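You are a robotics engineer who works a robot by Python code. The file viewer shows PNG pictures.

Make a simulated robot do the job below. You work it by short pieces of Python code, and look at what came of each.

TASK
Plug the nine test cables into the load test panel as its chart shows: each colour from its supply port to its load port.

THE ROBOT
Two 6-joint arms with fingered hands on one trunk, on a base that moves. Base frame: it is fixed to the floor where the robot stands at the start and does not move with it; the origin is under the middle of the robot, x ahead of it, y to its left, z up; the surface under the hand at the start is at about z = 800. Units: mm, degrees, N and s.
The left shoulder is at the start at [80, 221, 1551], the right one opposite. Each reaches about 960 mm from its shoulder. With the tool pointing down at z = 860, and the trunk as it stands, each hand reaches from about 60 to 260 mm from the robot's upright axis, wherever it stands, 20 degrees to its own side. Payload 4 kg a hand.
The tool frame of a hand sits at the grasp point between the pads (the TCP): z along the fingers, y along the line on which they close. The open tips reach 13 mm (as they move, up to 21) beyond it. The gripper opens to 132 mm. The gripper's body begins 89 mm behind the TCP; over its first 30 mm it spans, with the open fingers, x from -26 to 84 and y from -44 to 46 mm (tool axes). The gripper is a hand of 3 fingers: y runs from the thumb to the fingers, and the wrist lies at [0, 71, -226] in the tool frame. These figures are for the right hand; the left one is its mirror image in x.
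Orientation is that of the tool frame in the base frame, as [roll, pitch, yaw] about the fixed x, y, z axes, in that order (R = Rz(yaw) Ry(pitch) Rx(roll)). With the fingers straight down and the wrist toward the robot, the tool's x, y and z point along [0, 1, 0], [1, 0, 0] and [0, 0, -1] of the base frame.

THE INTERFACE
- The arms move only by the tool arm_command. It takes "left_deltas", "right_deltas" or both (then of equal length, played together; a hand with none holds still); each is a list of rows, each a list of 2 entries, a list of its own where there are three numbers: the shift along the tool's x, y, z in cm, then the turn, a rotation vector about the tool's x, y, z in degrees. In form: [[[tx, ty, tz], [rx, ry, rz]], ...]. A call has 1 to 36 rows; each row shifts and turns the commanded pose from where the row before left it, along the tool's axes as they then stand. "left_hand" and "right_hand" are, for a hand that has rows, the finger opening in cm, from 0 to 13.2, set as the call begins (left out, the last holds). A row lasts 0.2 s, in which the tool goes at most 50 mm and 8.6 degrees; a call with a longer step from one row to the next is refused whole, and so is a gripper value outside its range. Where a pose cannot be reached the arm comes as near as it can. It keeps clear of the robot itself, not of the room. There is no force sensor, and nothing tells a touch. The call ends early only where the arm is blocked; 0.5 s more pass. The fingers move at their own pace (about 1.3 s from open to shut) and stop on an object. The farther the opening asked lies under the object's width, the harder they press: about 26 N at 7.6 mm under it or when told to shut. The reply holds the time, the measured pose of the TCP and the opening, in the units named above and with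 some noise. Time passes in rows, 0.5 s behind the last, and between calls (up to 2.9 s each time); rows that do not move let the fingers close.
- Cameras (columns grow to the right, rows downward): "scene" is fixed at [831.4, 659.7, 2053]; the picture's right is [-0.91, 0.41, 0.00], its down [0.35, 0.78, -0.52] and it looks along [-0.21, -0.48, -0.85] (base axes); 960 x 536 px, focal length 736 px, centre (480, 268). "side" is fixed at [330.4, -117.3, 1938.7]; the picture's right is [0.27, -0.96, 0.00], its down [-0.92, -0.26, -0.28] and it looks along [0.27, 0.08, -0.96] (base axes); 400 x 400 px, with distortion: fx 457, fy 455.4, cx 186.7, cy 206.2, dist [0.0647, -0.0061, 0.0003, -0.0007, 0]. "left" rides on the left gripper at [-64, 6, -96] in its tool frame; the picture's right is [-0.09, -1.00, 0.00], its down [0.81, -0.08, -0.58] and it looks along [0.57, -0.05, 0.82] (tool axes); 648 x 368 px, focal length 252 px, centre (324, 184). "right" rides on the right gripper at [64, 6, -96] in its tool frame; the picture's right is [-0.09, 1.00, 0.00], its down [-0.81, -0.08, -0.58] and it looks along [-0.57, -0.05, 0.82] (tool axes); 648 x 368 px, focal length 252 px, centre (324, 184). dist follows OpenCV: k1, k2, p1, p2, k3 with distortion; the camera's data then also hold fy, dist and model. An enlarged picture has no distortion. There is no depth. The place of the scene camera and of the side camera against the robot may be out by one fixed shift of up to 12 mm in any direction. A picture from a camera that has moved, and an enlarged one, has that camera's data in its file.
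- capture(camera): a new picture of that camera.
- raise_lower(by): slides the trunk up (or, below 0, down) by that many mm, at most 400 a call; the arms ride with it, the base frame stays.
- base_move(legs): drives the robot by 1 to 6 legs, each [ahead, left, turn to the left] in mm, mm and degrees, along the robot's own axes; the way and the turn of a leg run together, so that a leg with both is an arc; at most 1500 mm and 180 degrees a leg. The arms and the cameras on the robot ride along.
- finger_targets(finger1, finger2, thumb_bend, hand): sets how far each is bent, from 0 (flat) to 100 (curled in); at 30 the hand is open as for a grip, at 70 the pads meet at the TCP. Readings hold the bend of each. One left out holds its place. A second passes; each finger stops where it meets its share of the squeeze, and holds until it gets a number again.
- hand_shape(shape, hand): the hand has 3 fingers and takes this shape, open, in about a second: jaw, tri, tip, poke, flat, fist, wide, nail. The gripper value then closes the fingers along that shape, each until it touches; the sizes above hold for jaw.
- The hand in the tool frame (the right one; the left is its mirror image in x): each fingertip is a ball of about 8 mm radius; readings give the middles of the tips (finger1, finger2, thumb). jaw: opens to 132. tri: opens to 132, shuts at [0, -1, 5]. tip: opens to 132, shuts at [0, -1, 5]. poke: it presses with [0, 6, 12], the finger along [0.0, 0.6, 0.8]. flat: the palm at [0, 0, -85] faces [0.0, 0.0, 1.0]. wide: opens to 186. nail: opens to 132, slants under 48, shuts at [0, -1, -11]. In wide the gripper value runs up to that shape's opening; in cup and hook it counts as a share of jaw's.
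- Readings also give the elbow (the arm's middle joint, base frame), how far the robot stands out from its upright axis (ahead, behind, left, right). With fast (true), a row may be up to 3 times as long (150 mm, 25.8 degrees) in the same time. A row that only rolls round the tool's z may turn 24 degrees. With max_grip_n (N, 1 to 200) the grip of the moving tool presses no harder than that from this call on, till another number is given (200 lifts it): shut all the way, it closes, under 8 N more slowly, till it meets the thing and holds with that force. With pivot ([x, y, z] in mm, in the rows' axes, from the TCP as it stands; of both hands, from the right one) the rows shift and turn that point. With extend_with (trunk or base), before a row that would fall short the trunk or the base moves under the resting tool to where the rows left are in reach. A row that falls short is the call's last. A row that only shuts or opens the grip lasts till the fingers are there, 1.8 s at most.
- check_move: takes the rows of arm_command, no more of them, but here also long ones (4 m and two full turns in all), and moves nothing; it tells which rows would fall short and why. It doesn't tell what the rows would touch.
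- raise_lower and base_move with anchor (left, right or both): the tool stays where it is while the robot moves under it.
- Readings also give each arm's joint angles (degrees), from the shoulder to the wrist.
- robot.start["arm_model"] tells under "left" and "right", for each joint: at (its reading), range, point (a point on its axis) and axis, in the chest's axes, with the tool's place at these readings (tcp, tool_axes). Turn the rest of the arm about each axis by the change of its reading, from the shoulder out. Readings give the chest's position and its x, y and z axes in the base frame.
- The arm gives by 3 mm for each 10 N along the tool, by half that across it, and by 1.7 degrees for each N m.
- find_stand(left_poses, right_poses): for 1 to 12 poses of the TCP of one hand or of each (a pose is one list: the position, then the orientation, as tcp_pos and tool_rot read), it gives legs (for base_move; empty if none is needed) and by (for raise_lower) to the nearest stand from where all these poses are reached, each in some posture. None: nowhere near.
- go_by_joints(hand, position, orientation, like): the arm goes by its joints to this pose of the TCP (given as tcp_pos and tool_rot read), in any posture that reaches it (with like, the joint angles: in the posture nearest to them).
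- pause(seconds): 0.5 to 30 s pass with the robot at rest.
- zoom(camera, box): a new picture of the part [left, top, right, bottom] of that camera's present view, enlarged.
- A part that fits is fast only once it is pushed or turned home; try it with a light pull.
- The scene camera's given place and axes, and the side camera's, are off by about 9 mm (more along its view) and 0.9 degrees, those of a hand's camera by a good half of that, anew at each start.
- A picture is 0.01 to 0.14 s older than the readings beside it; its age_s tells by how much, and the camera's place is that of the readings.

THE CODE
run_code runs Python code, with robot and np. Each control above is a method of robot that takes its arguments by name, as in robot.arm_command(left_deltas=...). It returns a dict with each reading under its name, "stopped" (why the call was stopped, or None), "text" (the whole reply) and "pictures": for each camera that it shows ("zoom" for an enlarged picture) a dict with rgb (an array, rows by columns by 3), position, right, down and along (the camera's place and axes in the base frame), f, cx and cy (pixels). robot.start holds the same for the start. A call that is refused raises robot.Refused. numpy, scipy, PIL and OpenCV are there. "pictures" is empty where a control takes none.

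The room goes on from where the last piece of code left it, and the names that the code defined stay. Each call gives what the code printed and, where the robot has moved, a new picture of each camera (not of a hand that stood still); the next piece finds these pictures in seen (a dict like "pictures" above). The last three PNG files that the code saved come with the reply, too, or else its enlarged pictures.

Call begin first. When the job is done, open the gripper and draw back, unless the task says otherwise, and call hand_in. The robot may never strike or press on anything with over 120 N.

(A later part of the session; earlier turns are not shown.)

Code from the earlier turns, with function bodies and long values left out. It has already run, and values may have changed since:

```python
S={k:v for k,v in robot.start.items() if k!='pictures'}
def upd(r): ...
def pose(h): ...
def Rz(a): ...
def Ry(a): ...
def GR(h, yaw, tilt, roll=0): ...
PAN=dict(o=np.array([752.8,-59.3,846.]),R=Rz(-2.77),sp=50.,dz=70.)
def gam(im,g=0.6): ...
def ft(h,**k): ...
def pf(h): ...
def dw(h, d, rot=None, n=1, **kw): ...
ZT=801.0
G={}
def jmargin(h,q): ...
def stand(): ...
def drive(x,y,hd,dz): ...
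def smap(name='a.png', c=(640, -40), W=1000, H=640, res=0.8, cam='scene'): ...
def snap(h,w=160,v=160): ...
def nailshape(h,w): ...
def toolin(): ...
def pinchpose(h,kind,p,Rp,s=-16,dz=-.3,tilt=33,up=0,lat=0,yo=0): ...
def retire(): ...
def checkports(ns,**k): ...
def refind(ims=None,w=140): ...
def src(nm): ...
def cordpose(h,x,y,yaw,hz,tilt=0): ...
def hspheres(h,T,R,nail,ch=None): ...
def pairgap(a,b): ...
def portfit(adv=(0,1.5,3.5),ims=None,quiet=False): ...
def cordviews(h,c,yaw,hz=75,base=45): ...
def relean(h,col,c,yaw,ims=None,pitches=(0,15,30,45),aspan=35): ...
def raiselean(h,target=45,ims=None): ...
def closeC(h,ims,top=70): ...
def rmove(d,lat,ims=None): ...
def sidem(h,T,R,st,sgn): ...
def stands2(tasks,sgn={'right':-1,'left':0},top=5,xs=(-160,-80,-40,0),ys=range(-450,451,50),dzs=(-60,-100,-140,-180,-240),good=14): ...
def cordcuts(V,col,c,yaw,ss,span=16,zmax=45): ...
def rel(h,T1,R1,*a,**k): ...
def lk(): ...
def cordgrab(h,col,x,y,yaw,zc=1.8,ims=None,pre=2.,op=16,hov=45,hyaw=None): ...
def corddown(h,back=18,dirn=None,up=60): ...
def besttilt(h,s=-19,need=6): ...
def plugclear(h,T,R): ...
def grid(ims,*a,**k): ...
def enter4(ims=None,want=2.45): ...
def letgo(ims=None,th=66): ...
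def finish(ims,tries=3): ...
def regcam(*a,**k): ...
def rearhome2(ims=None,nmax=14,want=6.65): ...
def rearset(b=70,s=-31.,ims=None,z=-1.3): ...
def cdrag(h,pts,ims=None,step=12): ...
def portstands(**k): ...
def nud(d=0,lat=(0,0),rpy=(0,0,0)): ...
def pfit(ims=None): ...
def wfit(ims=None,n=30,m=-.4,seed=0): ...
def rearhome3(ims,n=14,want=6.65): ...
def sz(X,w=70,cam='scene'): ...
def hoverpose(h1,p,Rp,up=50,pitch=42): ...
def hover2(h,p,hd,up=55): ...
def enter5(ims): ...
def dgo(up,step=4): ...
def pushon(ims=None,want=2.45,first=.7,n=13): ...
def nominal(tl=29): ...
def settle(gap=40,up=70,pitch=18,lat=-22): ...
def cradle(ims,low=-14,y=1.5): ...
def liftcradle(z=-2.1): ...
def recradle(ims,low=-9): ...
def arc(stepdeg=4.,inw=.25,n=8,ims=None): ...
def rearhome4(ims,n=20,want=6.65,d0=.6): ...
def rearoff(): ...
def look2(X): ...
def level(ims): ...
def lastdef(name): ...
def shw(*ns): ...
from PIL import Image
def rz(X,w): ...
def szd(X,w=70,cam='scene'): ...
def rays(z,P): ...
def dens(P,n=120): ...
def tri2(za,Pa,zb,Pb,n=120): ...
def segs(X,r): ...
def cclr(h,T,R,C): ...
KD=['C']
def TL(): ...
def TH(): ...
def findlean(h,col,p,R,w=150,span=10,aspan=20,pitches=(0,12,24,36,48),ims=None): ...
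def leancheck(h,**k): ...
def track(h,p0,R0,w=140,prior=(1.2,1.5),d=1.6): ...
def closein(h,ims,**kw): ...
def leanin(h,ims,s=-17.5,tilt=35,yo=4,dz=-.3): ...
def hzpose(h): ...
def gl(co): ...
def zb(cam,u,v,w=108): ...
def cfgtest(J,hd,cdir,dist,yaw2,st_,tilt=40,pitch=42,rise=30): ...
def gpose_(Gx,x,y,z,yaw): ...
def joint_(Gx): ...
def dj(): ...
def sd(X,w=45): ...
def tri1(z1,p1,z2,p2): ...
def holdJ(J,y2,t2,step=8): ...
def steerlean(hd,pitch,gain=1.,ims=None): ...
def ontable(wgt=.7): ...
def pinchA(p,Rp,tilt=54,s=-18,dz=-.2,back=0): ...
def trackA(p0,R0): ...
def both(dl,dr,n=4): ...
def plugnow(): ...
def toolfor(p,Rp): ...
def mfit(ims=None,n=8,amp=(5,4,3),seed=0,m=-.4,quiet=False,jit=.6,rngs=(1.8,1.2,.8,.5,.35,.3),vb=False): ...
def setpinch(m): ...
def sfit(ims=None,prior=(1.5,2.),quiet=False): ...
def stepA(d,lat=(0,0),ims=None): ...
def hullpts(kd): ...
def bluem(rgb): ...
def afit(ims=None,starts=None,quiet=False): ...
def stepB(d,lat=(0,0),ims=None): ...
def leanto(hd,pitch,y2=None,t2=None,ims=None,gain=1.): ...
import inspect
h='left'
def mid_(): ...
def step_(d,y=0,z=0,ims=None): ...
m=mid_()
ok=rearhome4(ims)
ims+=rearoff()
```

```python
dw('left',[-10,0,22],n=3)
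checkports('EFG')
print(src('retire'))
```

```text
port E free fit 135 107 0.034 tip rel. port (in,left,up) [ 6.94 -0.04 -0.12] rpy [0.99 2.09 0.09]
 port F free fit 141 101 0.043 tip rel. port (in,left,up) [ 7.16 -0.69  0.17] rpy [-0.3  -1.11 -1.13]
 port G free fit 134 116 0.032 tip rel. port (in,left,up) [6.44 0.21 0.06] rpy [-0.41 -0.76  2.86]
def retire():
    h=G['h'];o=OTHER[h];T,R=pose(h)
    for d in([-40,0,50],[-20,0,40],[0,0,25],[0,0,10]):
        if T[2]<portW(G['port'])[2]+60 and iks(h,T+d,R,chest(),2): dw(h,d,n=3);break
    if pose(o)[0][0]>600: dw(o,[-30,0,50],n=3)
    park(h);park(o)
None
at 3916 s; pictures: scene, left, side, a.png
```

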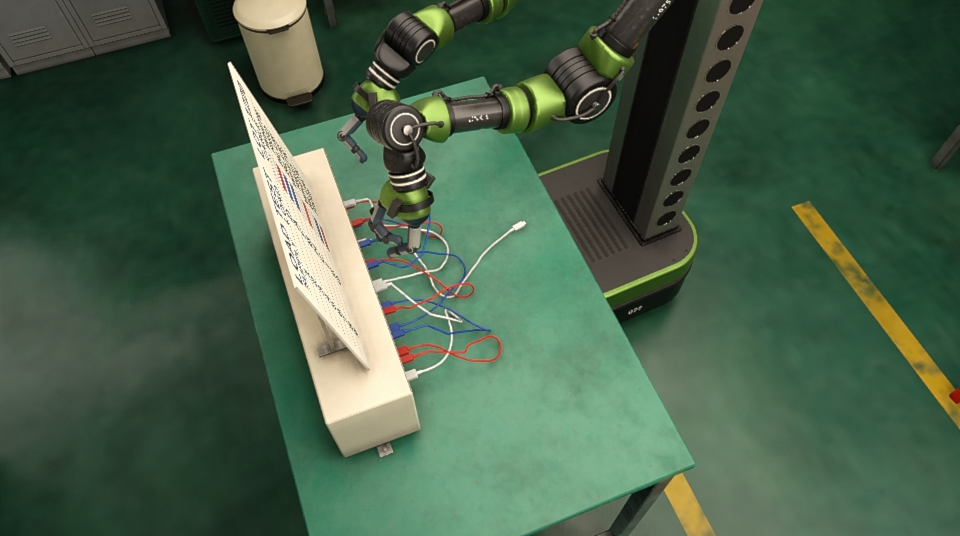

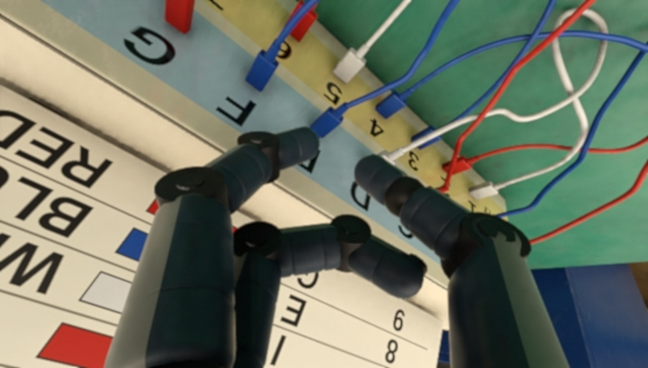

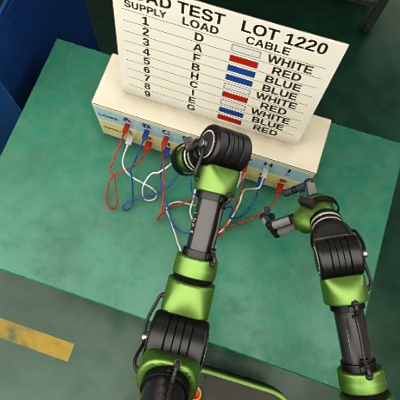

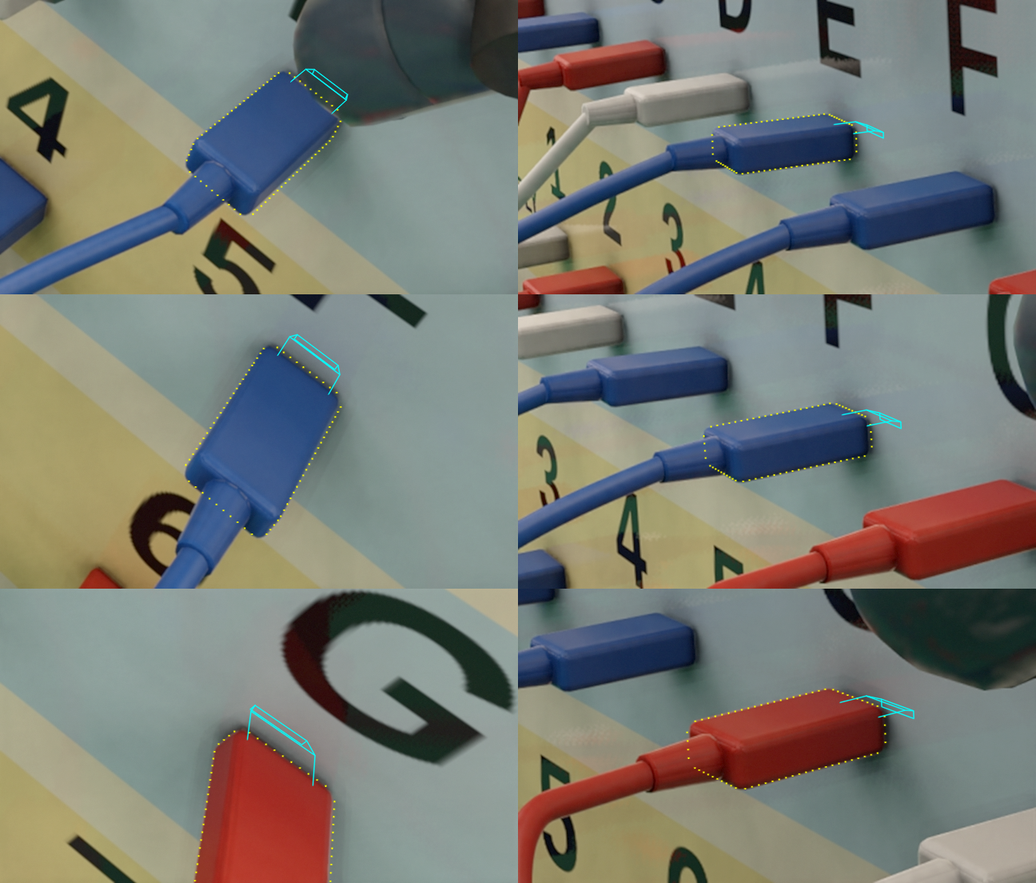

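```python
G.update(port='E')
dw('left',[-30,0,20],n=3);retire()
print(stand())
smap('a.png',np.array([580,-130]),440,520,2.0) if False else None
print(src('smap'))
Image.fromarray(sz(np.array([590,-120,830]),230,'scene')).save('b.png')
Image.fromarray(sz(np.array([590,-120,830]),200,'side')).save('c.png')
```

```text
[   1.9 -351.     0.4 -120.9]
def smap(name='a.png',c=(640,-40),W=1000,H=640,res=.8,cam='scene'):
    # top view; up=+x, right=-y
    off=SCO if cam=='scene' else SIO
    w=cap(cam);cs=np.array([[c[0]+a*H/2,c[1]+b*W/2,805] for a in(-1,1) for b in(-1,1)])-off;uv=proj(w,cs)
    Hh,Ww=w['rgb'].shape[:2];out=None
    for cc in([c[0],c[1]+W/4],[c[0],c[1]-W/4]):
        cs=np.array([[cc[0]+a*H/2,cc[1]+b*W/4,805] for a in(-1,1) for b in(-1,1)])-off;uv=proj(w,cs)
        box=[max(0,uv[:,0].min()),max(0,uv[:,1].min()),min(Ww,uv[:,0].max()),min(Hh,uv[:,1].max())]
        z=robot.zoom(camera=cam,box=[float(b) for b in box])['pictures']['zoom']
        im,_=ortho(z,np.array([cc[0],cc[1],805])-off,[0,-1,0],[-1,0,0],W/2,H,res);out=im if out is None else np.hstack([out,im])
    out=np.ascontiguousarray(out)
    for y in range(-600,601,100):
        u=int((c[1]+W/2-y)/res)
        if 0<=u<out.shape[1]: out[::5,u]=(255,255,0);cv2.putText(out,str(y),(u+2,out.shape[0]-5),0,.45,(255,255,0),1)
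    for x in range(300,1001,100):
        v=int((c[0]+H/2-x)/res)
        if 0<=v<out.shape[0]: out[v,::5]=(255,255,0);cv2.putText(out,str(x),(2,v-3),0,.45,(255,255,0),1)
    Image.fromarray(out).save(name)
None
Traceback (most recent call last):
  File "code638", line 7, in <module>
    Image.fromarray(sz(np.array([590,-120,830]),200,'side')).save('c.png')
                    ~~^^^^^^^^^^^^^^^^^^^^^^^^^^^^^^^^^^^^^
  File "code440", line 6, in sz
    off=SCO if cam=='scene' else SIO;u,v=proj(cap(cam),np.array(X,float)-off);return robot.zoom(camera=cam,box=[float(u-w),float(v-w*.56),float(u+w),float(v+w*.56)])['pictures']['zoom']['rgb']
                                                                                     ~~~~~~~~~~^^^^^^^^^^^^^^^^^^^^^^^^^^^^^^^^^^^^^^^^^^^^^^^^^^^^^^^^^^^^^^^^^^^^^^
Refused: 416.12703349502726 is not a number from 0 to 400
at 3926 s; pictures: scene, right, left, side, b.png
```

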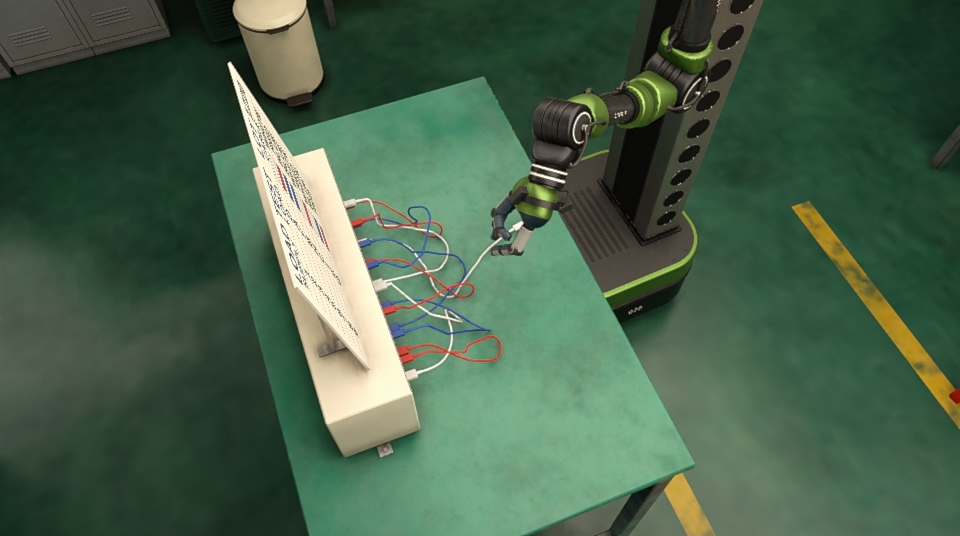

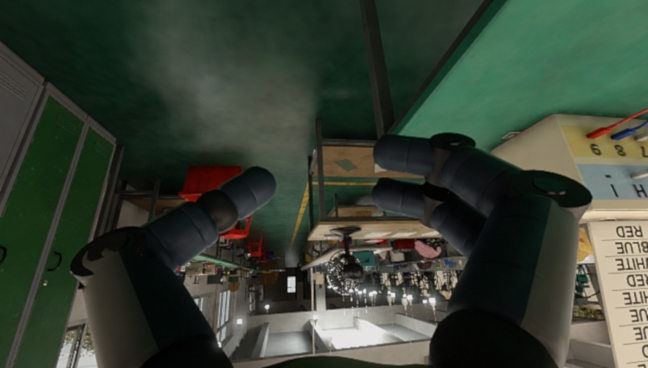

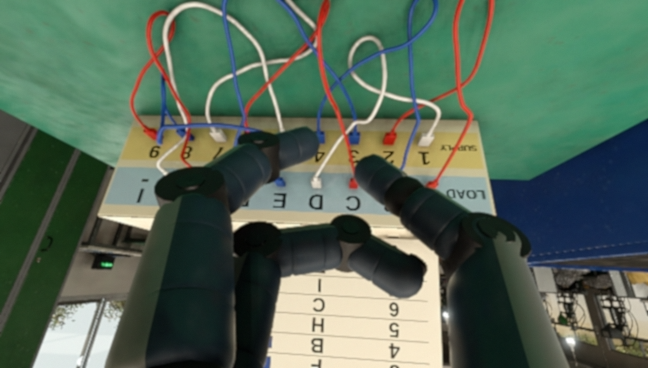

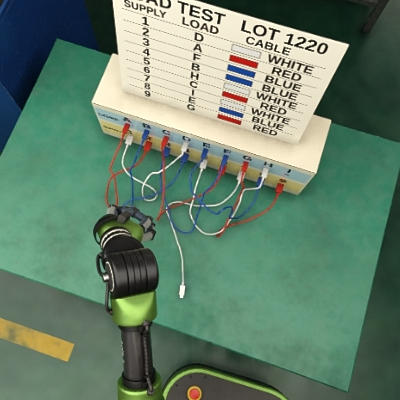

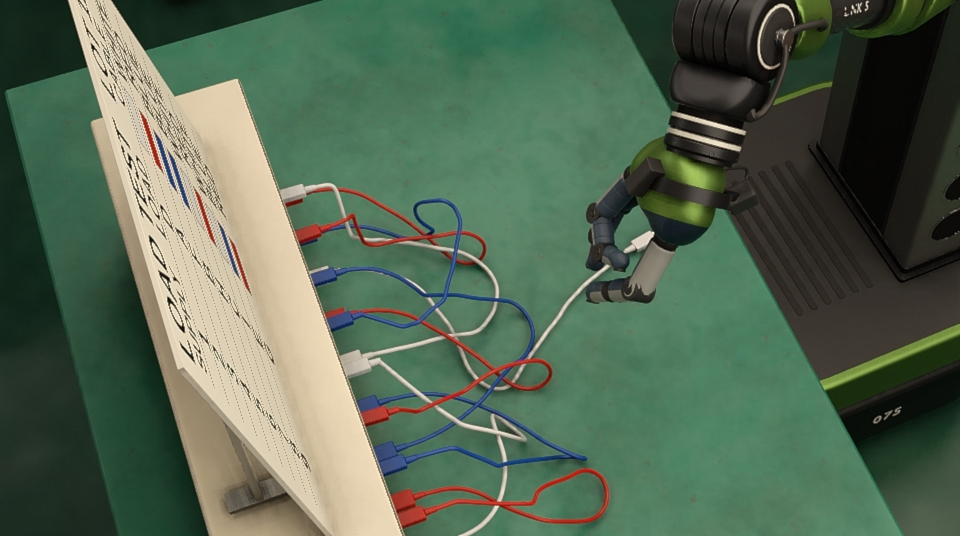

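```python
z=robot.zoom(camera='side',box=[140,140,320,320])['pictures']['zoom']
Image.fromarray(z['rgb']).resize((900,900),Image.LANCZOS).save('a.png')
z=robot.zoom(camera='left',box=[110,0,400,165])['pictures']['zoom']
Image.fromarray(gam(z['rgb'])[::-1,::-1]).resize((1296,736),Image.LANCZOS).save('b.png')
print(pose('left')[0])
```

```text
[538.5  32.7 990.1]
at 3926 s; pictures: a.png, b.png
```

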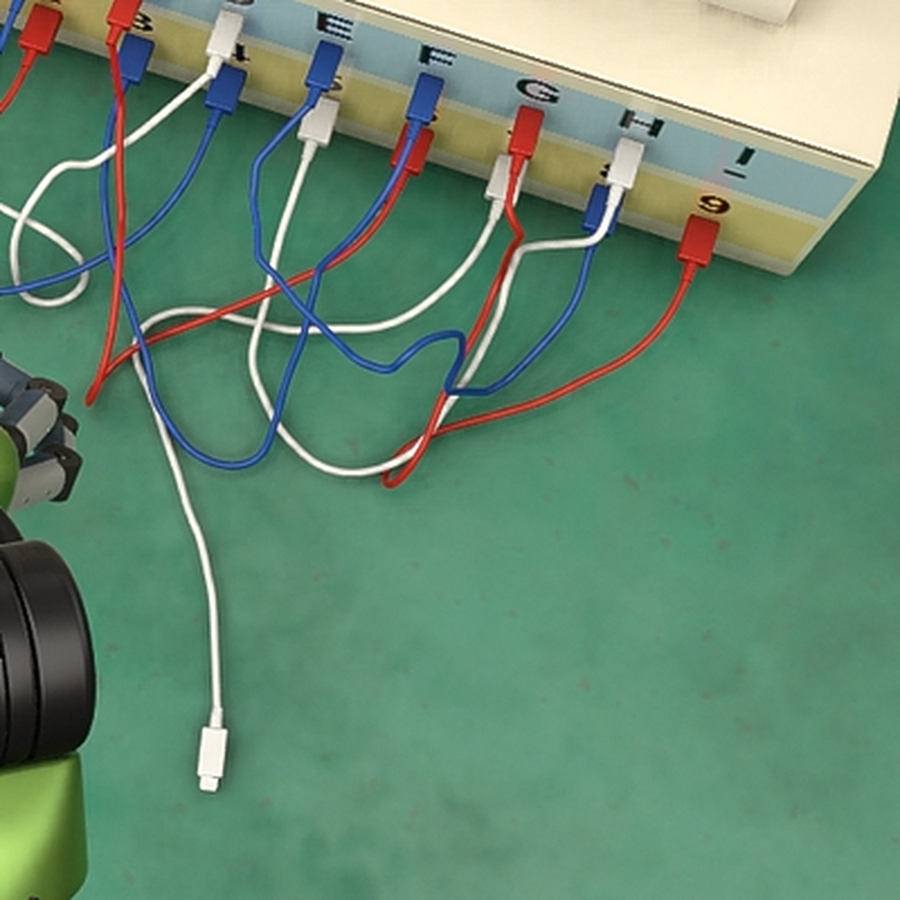

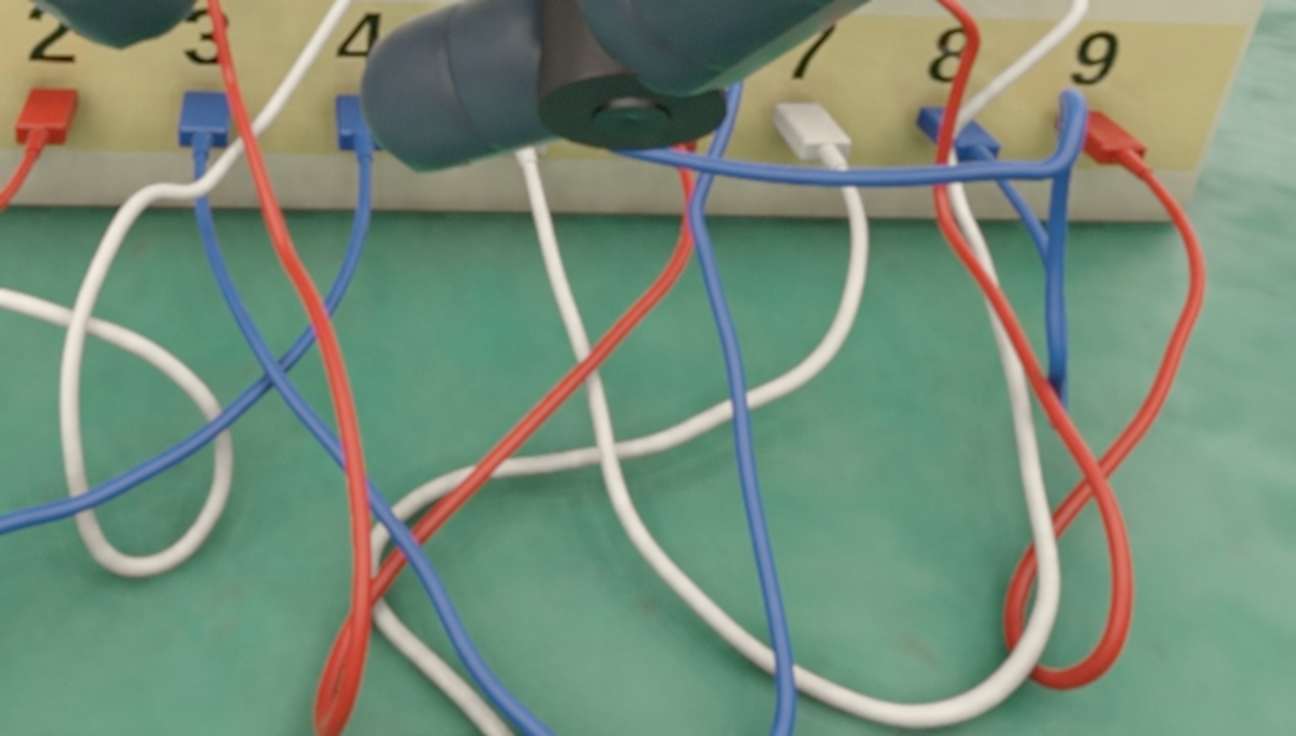

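```python
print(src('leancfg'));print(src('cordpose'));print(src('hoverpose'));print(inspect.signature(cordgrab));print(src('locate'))
tasks=[('right',*cordpose('right',518,-68,205,45)),('right',*cordpose('right',518,-68,205,8)),('right',*cordpose('right',505,-105,185,65))]
for hd in(170,180):
    p=np.array([435,-105,806.]);Rp=Rz(hd)@Ry(47)
    tasks.append(('left',*pinchpose('left','C',p,Rp,s=-19,tilt=35,yo=-4)))
tasks.append(('left',*hoverpose('left',np.array([435,-105,806.]),Rz(172),up=55)))
print(stands2(tasks,{'right':1,'left':0},top=8,xs=(-160,-120,-80,-40,0),ys=range(-400,101,50),dzs=(-60,-100,-140),good=25))
print([round(sidem(h_,T,R,tuple(stand()),{'right':1,'left':0}[h_])) for h_,T,R in tasks])
```

```text
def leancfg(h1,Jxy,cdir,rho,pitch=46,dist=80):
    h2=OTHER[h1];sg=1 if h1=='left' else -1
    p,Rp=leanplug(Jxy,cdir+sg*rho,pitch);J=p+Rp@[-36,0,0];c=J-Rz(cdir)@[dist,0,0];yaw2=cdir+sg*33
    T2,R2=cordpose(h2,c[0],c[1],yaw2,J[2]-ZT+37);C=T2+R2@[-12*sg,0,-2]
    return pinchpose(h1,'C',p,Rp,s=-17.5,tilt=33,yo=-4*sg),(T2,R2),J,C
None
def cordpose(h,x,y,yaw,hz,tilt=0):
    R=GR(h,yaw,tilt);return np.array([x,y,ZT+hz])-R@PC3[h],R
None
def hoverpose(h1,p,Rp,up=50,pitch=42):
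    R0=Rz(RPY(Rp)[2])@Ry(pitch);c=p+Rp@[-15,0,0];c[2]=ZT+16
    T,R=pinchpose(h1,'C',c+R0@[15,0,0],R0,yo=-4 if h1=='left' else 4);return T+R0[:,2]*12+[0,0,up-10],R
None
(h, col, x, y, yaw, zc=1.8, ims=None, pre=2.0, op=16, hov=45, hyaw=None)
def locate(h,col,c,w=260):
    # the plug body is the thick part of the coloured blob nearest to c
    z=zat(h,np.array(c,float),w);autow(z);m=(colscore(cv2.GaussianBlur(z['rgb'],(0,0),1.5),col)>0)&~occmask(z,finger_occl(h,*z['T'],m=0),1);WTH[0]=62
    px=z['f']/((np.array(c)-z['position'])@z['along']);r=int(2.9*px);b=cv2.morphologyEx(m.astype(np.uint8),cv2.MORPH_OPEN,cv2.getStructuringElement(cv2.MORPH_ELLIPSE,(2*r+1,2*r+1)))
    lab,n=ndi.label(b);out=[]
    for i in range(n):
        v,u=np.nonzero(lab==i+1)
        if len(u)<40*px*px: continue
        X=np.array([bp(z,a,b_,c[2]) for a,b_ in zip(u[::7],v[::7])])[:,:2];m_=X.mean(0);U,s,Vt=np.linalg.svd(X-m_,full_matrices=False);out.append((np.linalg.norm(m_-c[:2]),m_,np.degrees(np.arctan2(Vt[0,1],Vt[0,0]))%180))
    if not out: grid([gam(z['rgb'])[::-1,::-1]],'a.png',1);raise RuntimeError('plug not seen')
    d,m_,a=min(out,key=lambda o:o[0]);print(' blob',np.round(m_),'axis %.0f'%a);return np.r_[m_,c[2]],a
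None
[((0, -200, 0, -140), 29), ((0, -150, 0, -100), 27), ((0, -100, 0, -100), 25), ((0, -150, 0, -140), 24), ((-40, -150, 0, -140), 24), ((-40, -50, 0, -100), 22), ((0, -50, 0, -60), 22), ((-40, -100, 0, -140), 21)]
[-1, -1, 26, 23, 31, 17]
at 3926 s; pictures: none, as the robot has not moved
```

```python
drive(0,-200,0,-135)
nailshape('right',14)
G['col']='white';KD[0]='C'
V=cordviews('right',(500,-75),198,75,30)
P=cordcuts(V,'white',(445,-96),200,range(-110,1,10))
grid([gam(z['rgb'])[::-1,::-1] for z in V],'a.png',2)
```

```text
stand [  -2.  -200.3    0.6 -134.8]
  s -110 [543.2 -44.2   0. ]
  s -100 [534.6 -49.9   0.4]
  s -90 [526.4 -56.4   0. ]
  s -80 [517.7 -61.8   0. ]
  s -70 [508.8 -66.6   0. ]
  s -60 [499.9 -71.4   0.4]
  s -50 [490.6 -75.1   0.4]
at 3940 s; pictures: scene, right, left, side, a.png
```

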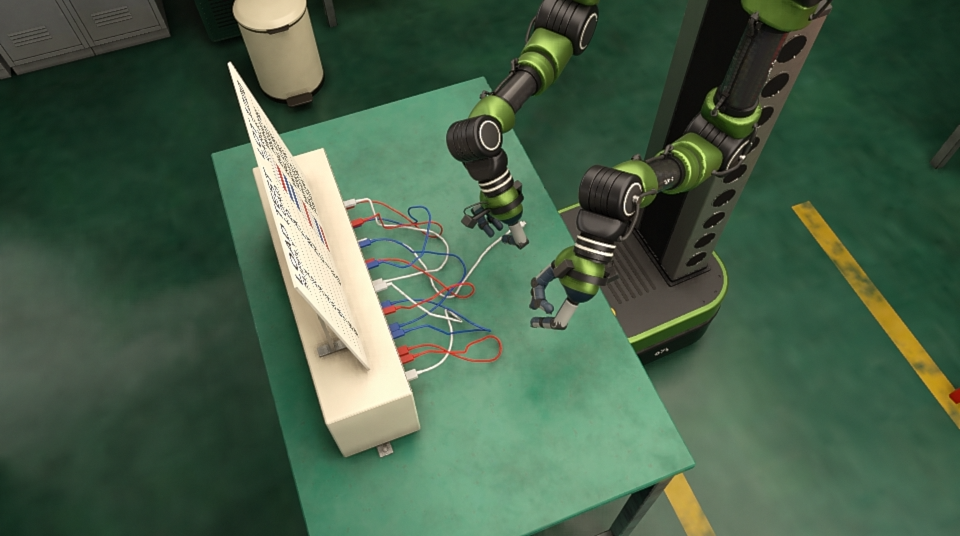

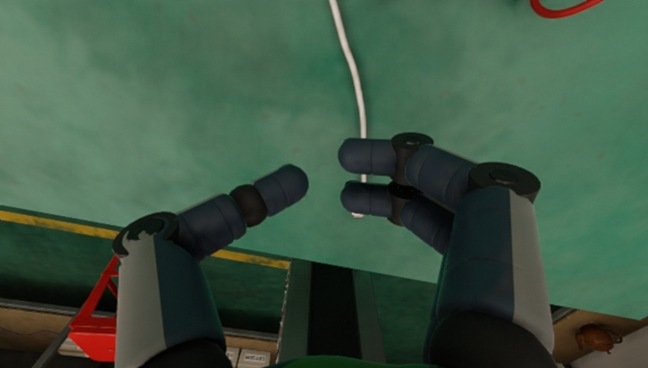

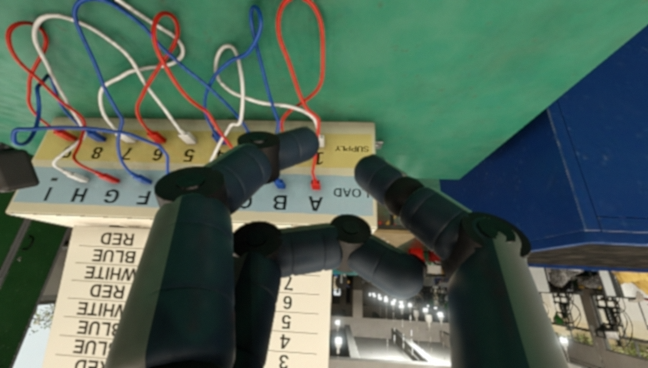

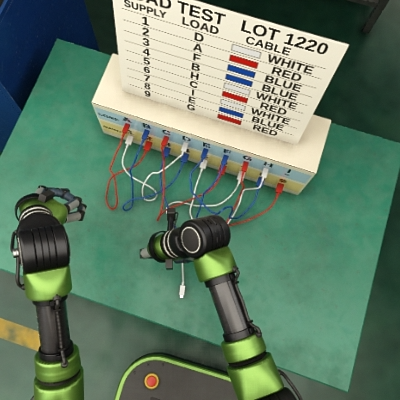

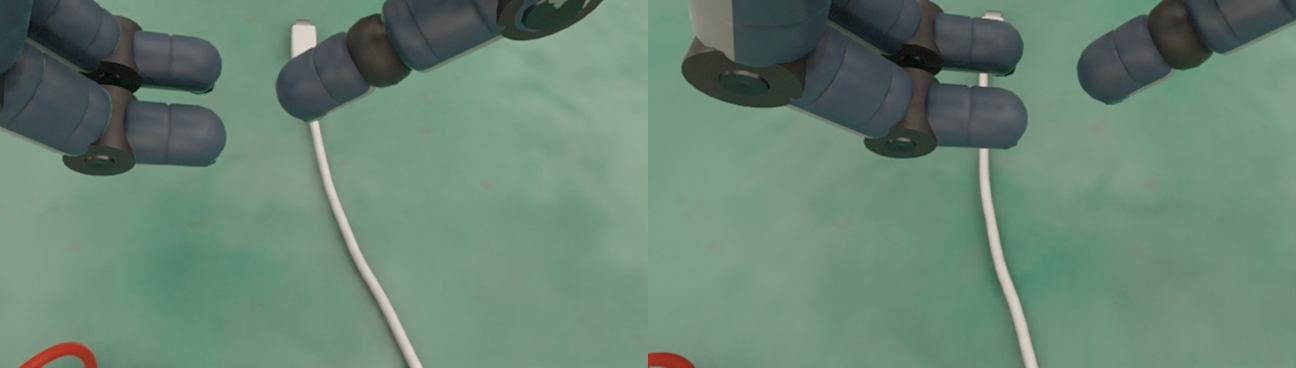

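```python
ims=[]
print(cordgrab('right','white',511,-65.5,207,1.8,ims,op=14,hyaw=203))
print(hzpose('right'))
grid(ims,'a.png',2)
```

```text
cord [511.2 -65.8 802.8] yaw 208.1 n 15 dia 3.8
 cord [510.9 -65.3 802.8] yaw 207.9 n 15 dia 3.4
[76.0, 76.0, 62.0] [[11.6, 4.0, -10.3], [-12.3, 3.4, -9.8], [0.6, -5.5, -11.6]] 0.0 nail
(array([510.9 , -65.32, 802.8 ]), np.float64(207.90021100077598))
[509.6 -64.8  24.6]
at 3948 s; pictures: scene, right, side, a.png
```

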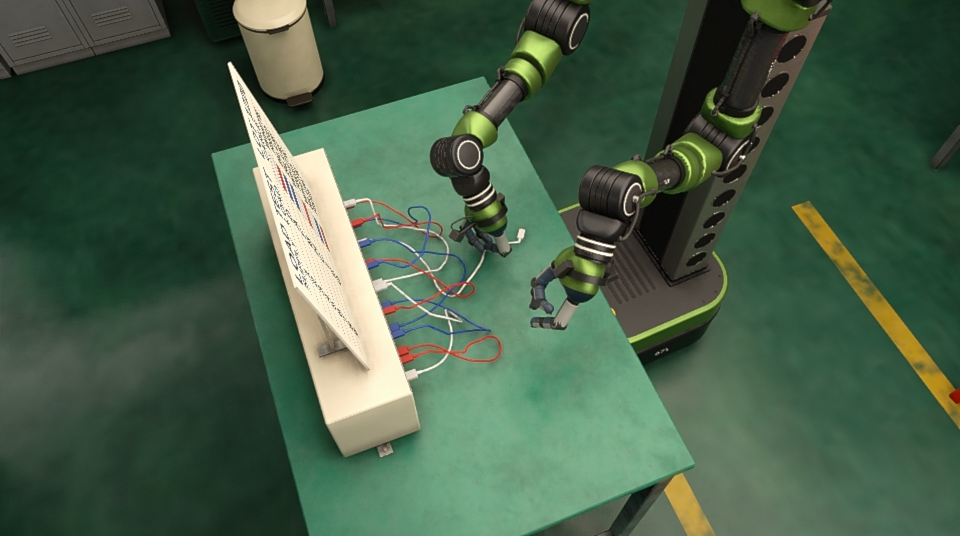

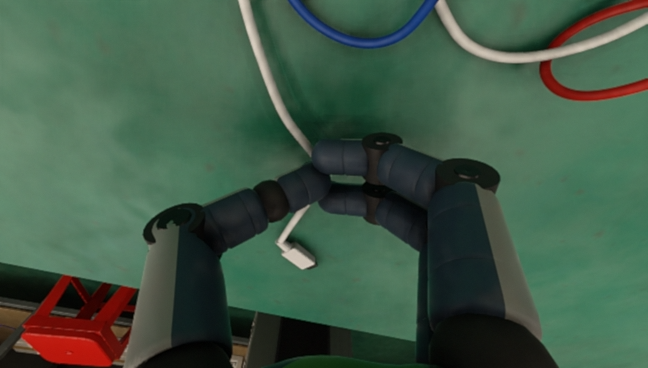

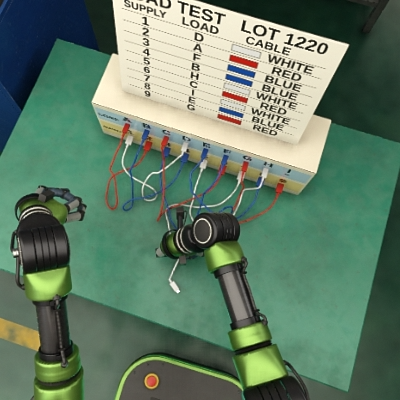

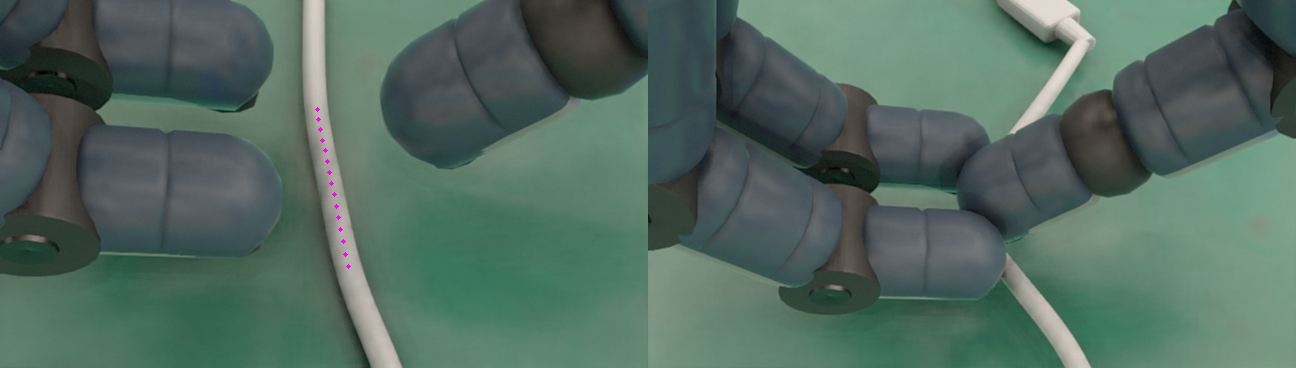

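```python
ims=[]
cdrag('right',[(518,-80,203,27),(523,-100,203,32)],ims,step=6)
print(hzpose('right'))
grid(ims,'a.png',2)
```

```text
[522.6 -99.4  32.5]
at 3951 s; pictures: scene, right, side, a.png
```

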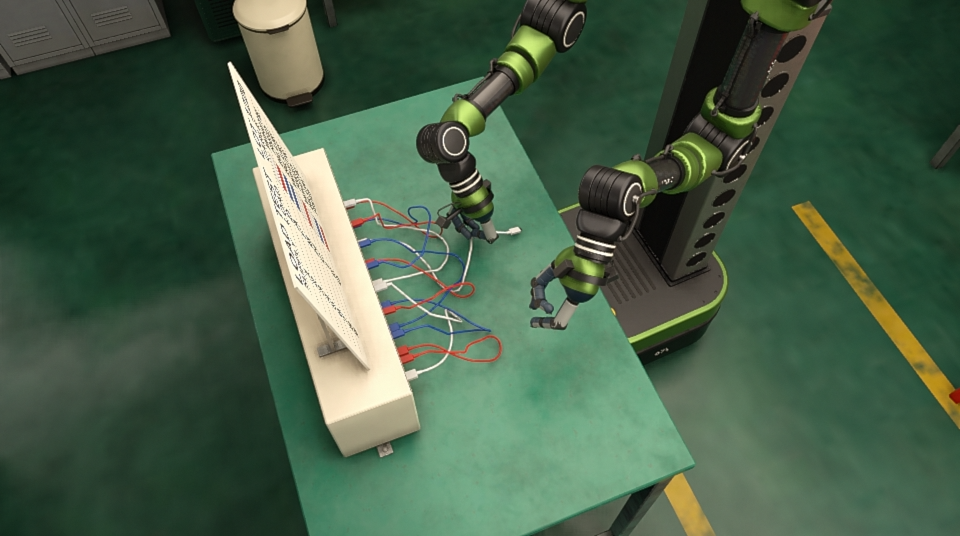

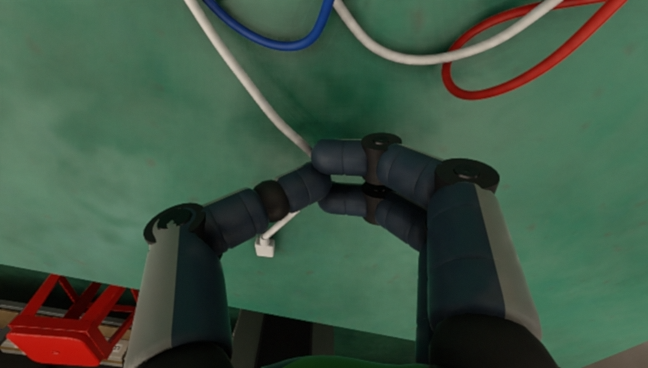

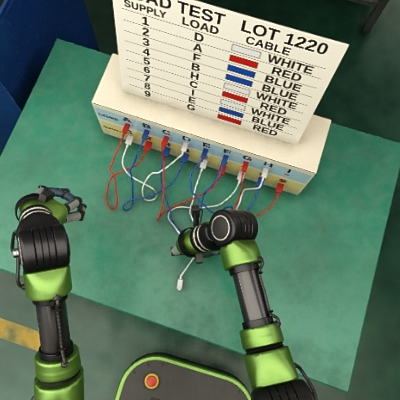

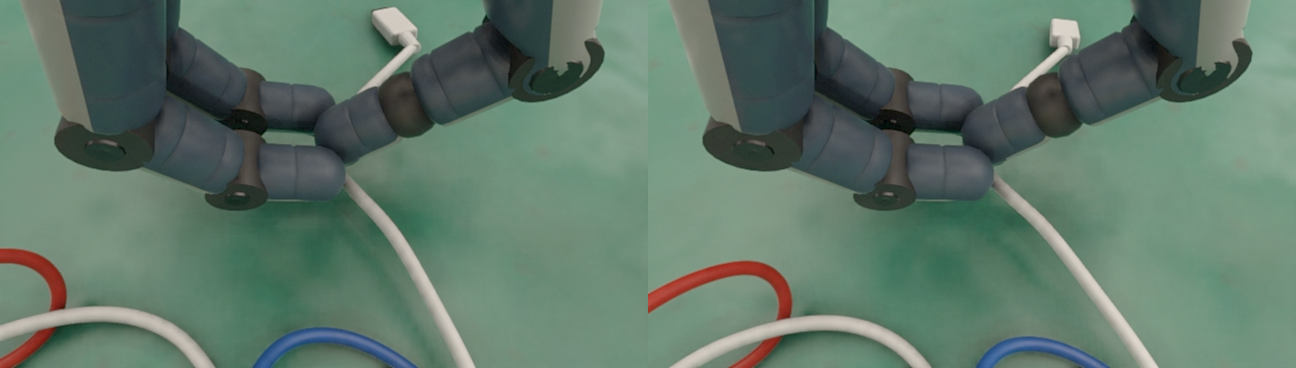

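```python
ims=[]
cdrag('right',[(523,-108,203,42)],None,step=5)
h='left';G['col']='white'
hover2(h,np.array([432,-84,808.]),175)
relean(h,'white',np.array([440,-84,812.]),175,ims,pitches=(15,30,45))
ims.append(snap('left',420,160))
grid(ims,'a.png',2)
```

```text
70 50 [110. 173.  46.]
 blob [443. -92.] axis 163
 plug [430.3 -89.5 805.6] [  1.2  31.4 172.3] 90 89 tip h 1.2 pinch h 13.5
at 3964 s; pictures: scene, right, left, side, a.png
```

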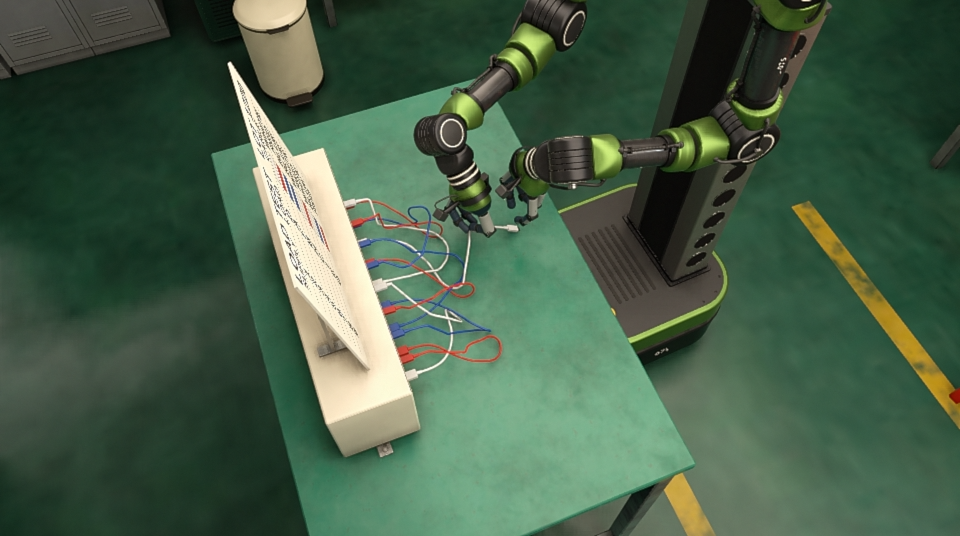

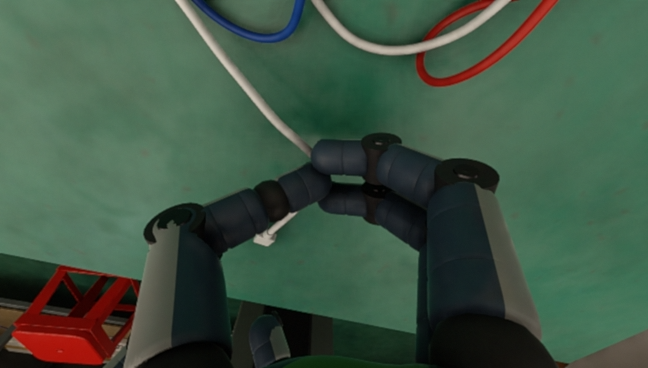

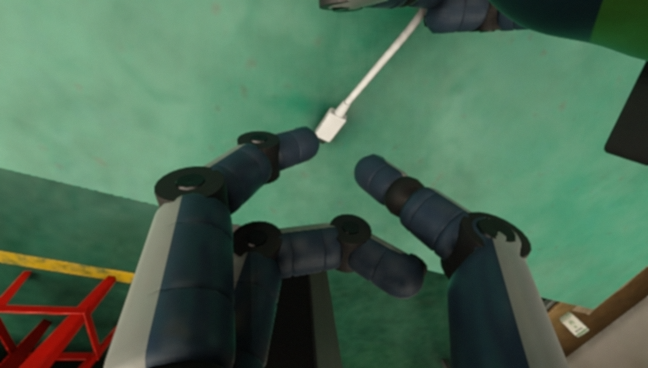

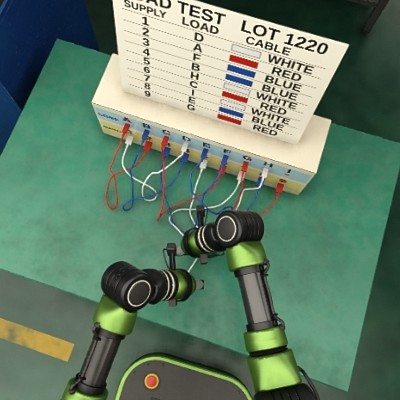

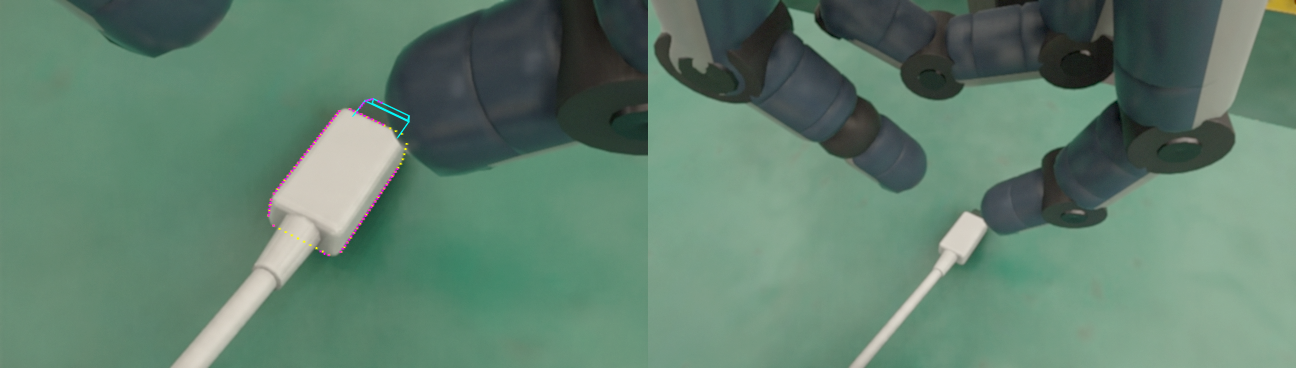

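```python
ims=[]
raiselean(h,47,ims)
tl=besttilt(h);print(tl)
leanin(h,ims,s=-19,tilt=tl,dz=-.5)
grid(ims,'a.png',2)
```

```text
plug [435.9 -90.4 806.9] [  0.5  46.  170.9] 112 104 tip h 1.3 pinch h 18.2
[(37, (-11, 37)), (35, (-7, 39)), (33, (-3, 41)), (31, (1, 40))]
None
Traceback (most recent call last):
  File "code516", line 42, in leanin
    kw=dict(s=s,tilt=tilt,yo=-yo if h=='left' else yo,dz=dz);c=leancheck(h,**kw);print(' room',c)
                                                               ~~~~~~~~~^^^^^^^^
  File "code516", line 20, in leancheck
    o=OTHER[h];T2,R2=pose(o);J=G['p']+G['R']@[-36,0,0];C=T2+R2@[-12 if o=='right' else 12,0,-2];T1,R1=pinchpose(h,KD[0],G['p'],G['R'],**k);a=hspheres(h,T1,R1,False)
                                                                                                      ~~~~~~~~~^^^^^^^^^^^^^^^^^^^^^^^^^^^
  File "code26", line 6, in pinchR
    return Rp@GR(h,0,tilt)@Rz(phi if h=='right' else -phi)
              ~~^^^^^^^^^^
  File "code4", line 41, in GR
    return Rz(yaw)@Rx(roll)@Ry(-tilt)@B
                               ^^^^^
TypeError: bad operand type for unary -: 'NoneType'
at 3965 s; pictures: scene, right, side, 18698_zoom.png
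```

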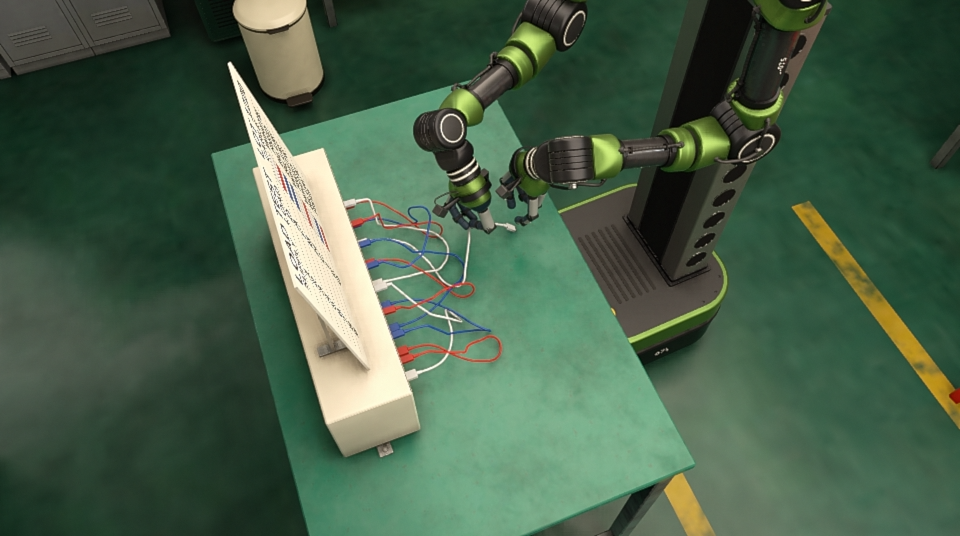

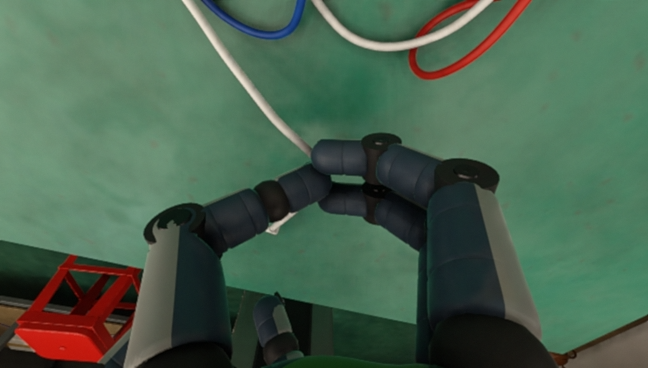

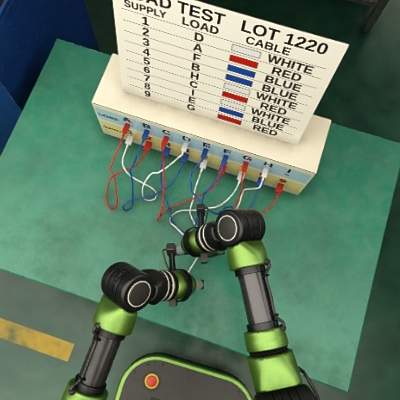

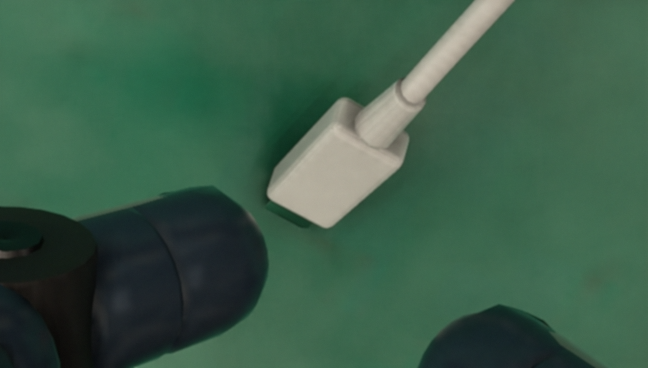

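```python
p,R=G['p'],G['R'];J=p+R@[-36,0,0];T2,R2=pose('right');jt=R2.T@(J-T2);print(jt,J,T2)
tip=p+R@[6.5,0,0]
for pitch in(46,52):
  Rn=Rz(171)@Ry(pitch);pn=tip-Rn@[6.5,0,0];Jn=pn+Rn@[-36,0,0]
  T1,R1=pinchpose('left','C',pn,Rn,s=-19,tilt=35,yo=-4);a=hspheres('left',T1,R1,False)
  for y2 in(185,195,203,212):
    out=[]
    for t2 in(0,4,8,12):
        Rr=GR('right',y2,t2);Tn=Jn-Rr@jt;b=hspheres('right',Tn,Rr,True)
        out.append(None if b is None else (pairgap(a,b)[0],round(jmargin('right',b[2])),round(Tn[2]-ZT)))
    print(pitch,y2,out)
```

```text
[-52.74 -37.77   9.55] [460.54 -94.42 832.66] [ 523.8 -108.7  842.3]
46 185 [(4, 34, 41), (9, 32, 38), (13, 31, 34), (17, 30, 30)]
46 195 [(-2, 30, 41), (3, 28, 38), (6, 27, 34), (11, 26, 30)]
46 203 [(-7, 26, 41), (-2, 25, 38), (2, 24, 34), (6, 23, 30)]
46 212 [(-12, 22, 41), (-7, 21, 38), (-3, 21, 34), (2, 14, 30)]
52 185 [(13, 34, 44), (17, 32, 40), (22, 30, 37), (27, 29, 33)]
52 195 [(8, 29, 44), (11, 28, 40), (16, 26, 37), (22, 26, 33)]
52 203 [(3, 26, 44), (7, 24, 40), (12, 23, 37), (17, 23, 33)]
52 212 [(-1, 22, 44), (2, 21, 40), (7, 21, 37), (12, 17, 33)]
at 3965 s; pictures: none, as the robot has not moved
```

```python
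ims=[]
leanto(171,50,190,8,ims)
tl=besttilt(h);print(tl,G['R'][:,1])
grid(ims,'a.png',2)
```

```text
plug [435.7 -90.4 807.2] [  1.8  51.  170.9] 111 99 tip h 1.2 pinch h 19.4
[(37, (15, 40)), (35, (18, 40)), (33, (22, 40)), (31, (26, 39))]
37 [-0.18 -0.98  0.02]
at 3967 s; pictures: scene, right, side, a.png
```

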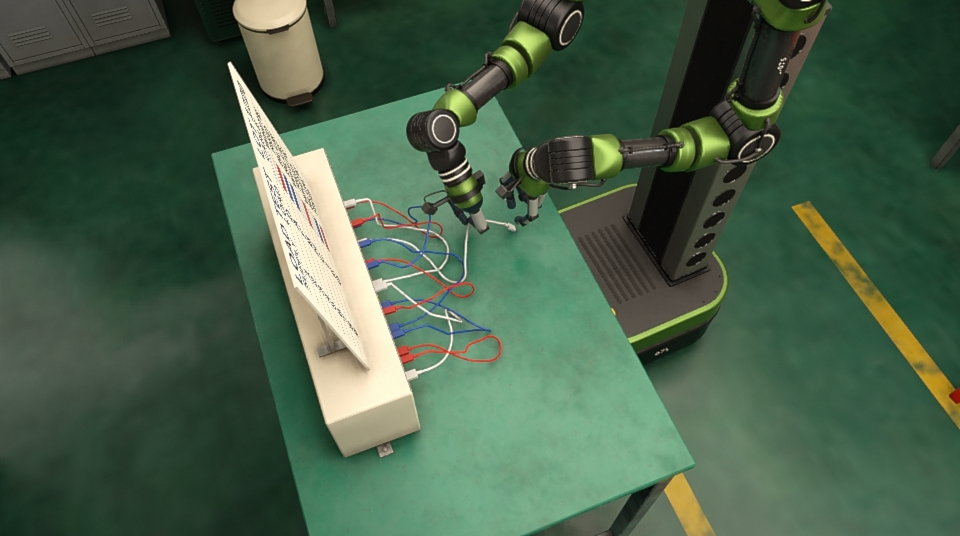

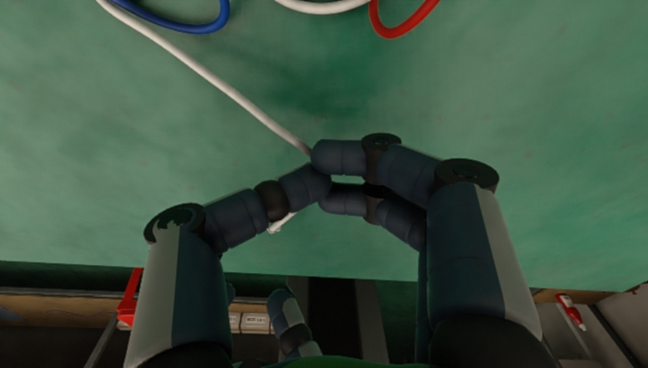

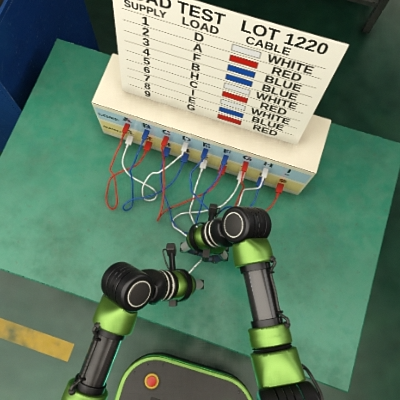

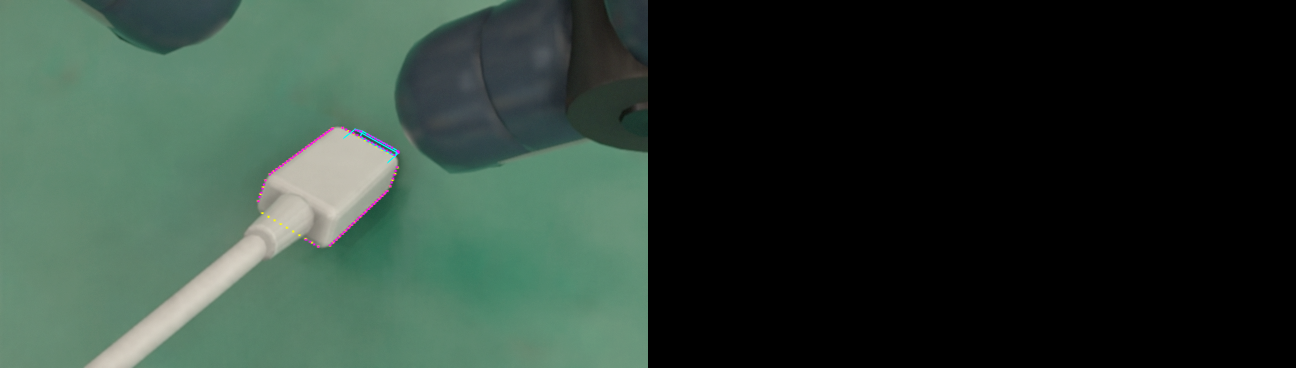

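```python
ims=[]
leanin(h,ims,s=-19,tilt=35,dz=-.5)
ok=closeC(h,ims);print(ok)
refind(ims);pf(h)
grid(ims,'a.png',2)
```

```text
room ((18, (19, 15)), 15, array([ 8.2, 12.7]), 40, 254)
 plug [435.6 -90.2 806.8] [  0.4  51.5 170.9] 112 108 tip h 0.7 pinch h 19.1
 plug [434.6 -90.2 806.8] [  0.2  51.3 170.9] 88 83
 plug [435.5 -89.9 806.3] [  0.2  50.7 171.1] 75 66
 err [ 0.5 -0.1  0. ]
 tips in plug frame [-18.59 -18.5   -2.4 ] [-20.37  18.9    0.69] [64.0, 100.0, 65.0]
 gaps [17.5, 14.8, 11.3, 9.6, 8.9]
 fit 55 54 turn in hand [12.1 -4.9 -3.5] hand tilt 30 tips [[-20.5, -12.3, -1.3], [-19.1, 10.7, -0.8]]
True
 fit 55 54 turn in hand [ 0.2 -0.1 -0.1] hand tilt 30 tips [[-20.8, -12.4, -1.1], [-19.4, 10.6, -0.6]]
[67.0, 100.0, 70.0] [[-12.6, 12.0, 7.1], [12.1, -22.0, -44.0], [-0.1, -7.3, 5.0]] 8.9 fingers
at 3978 s; pictures: scene, left, side, a.png
```

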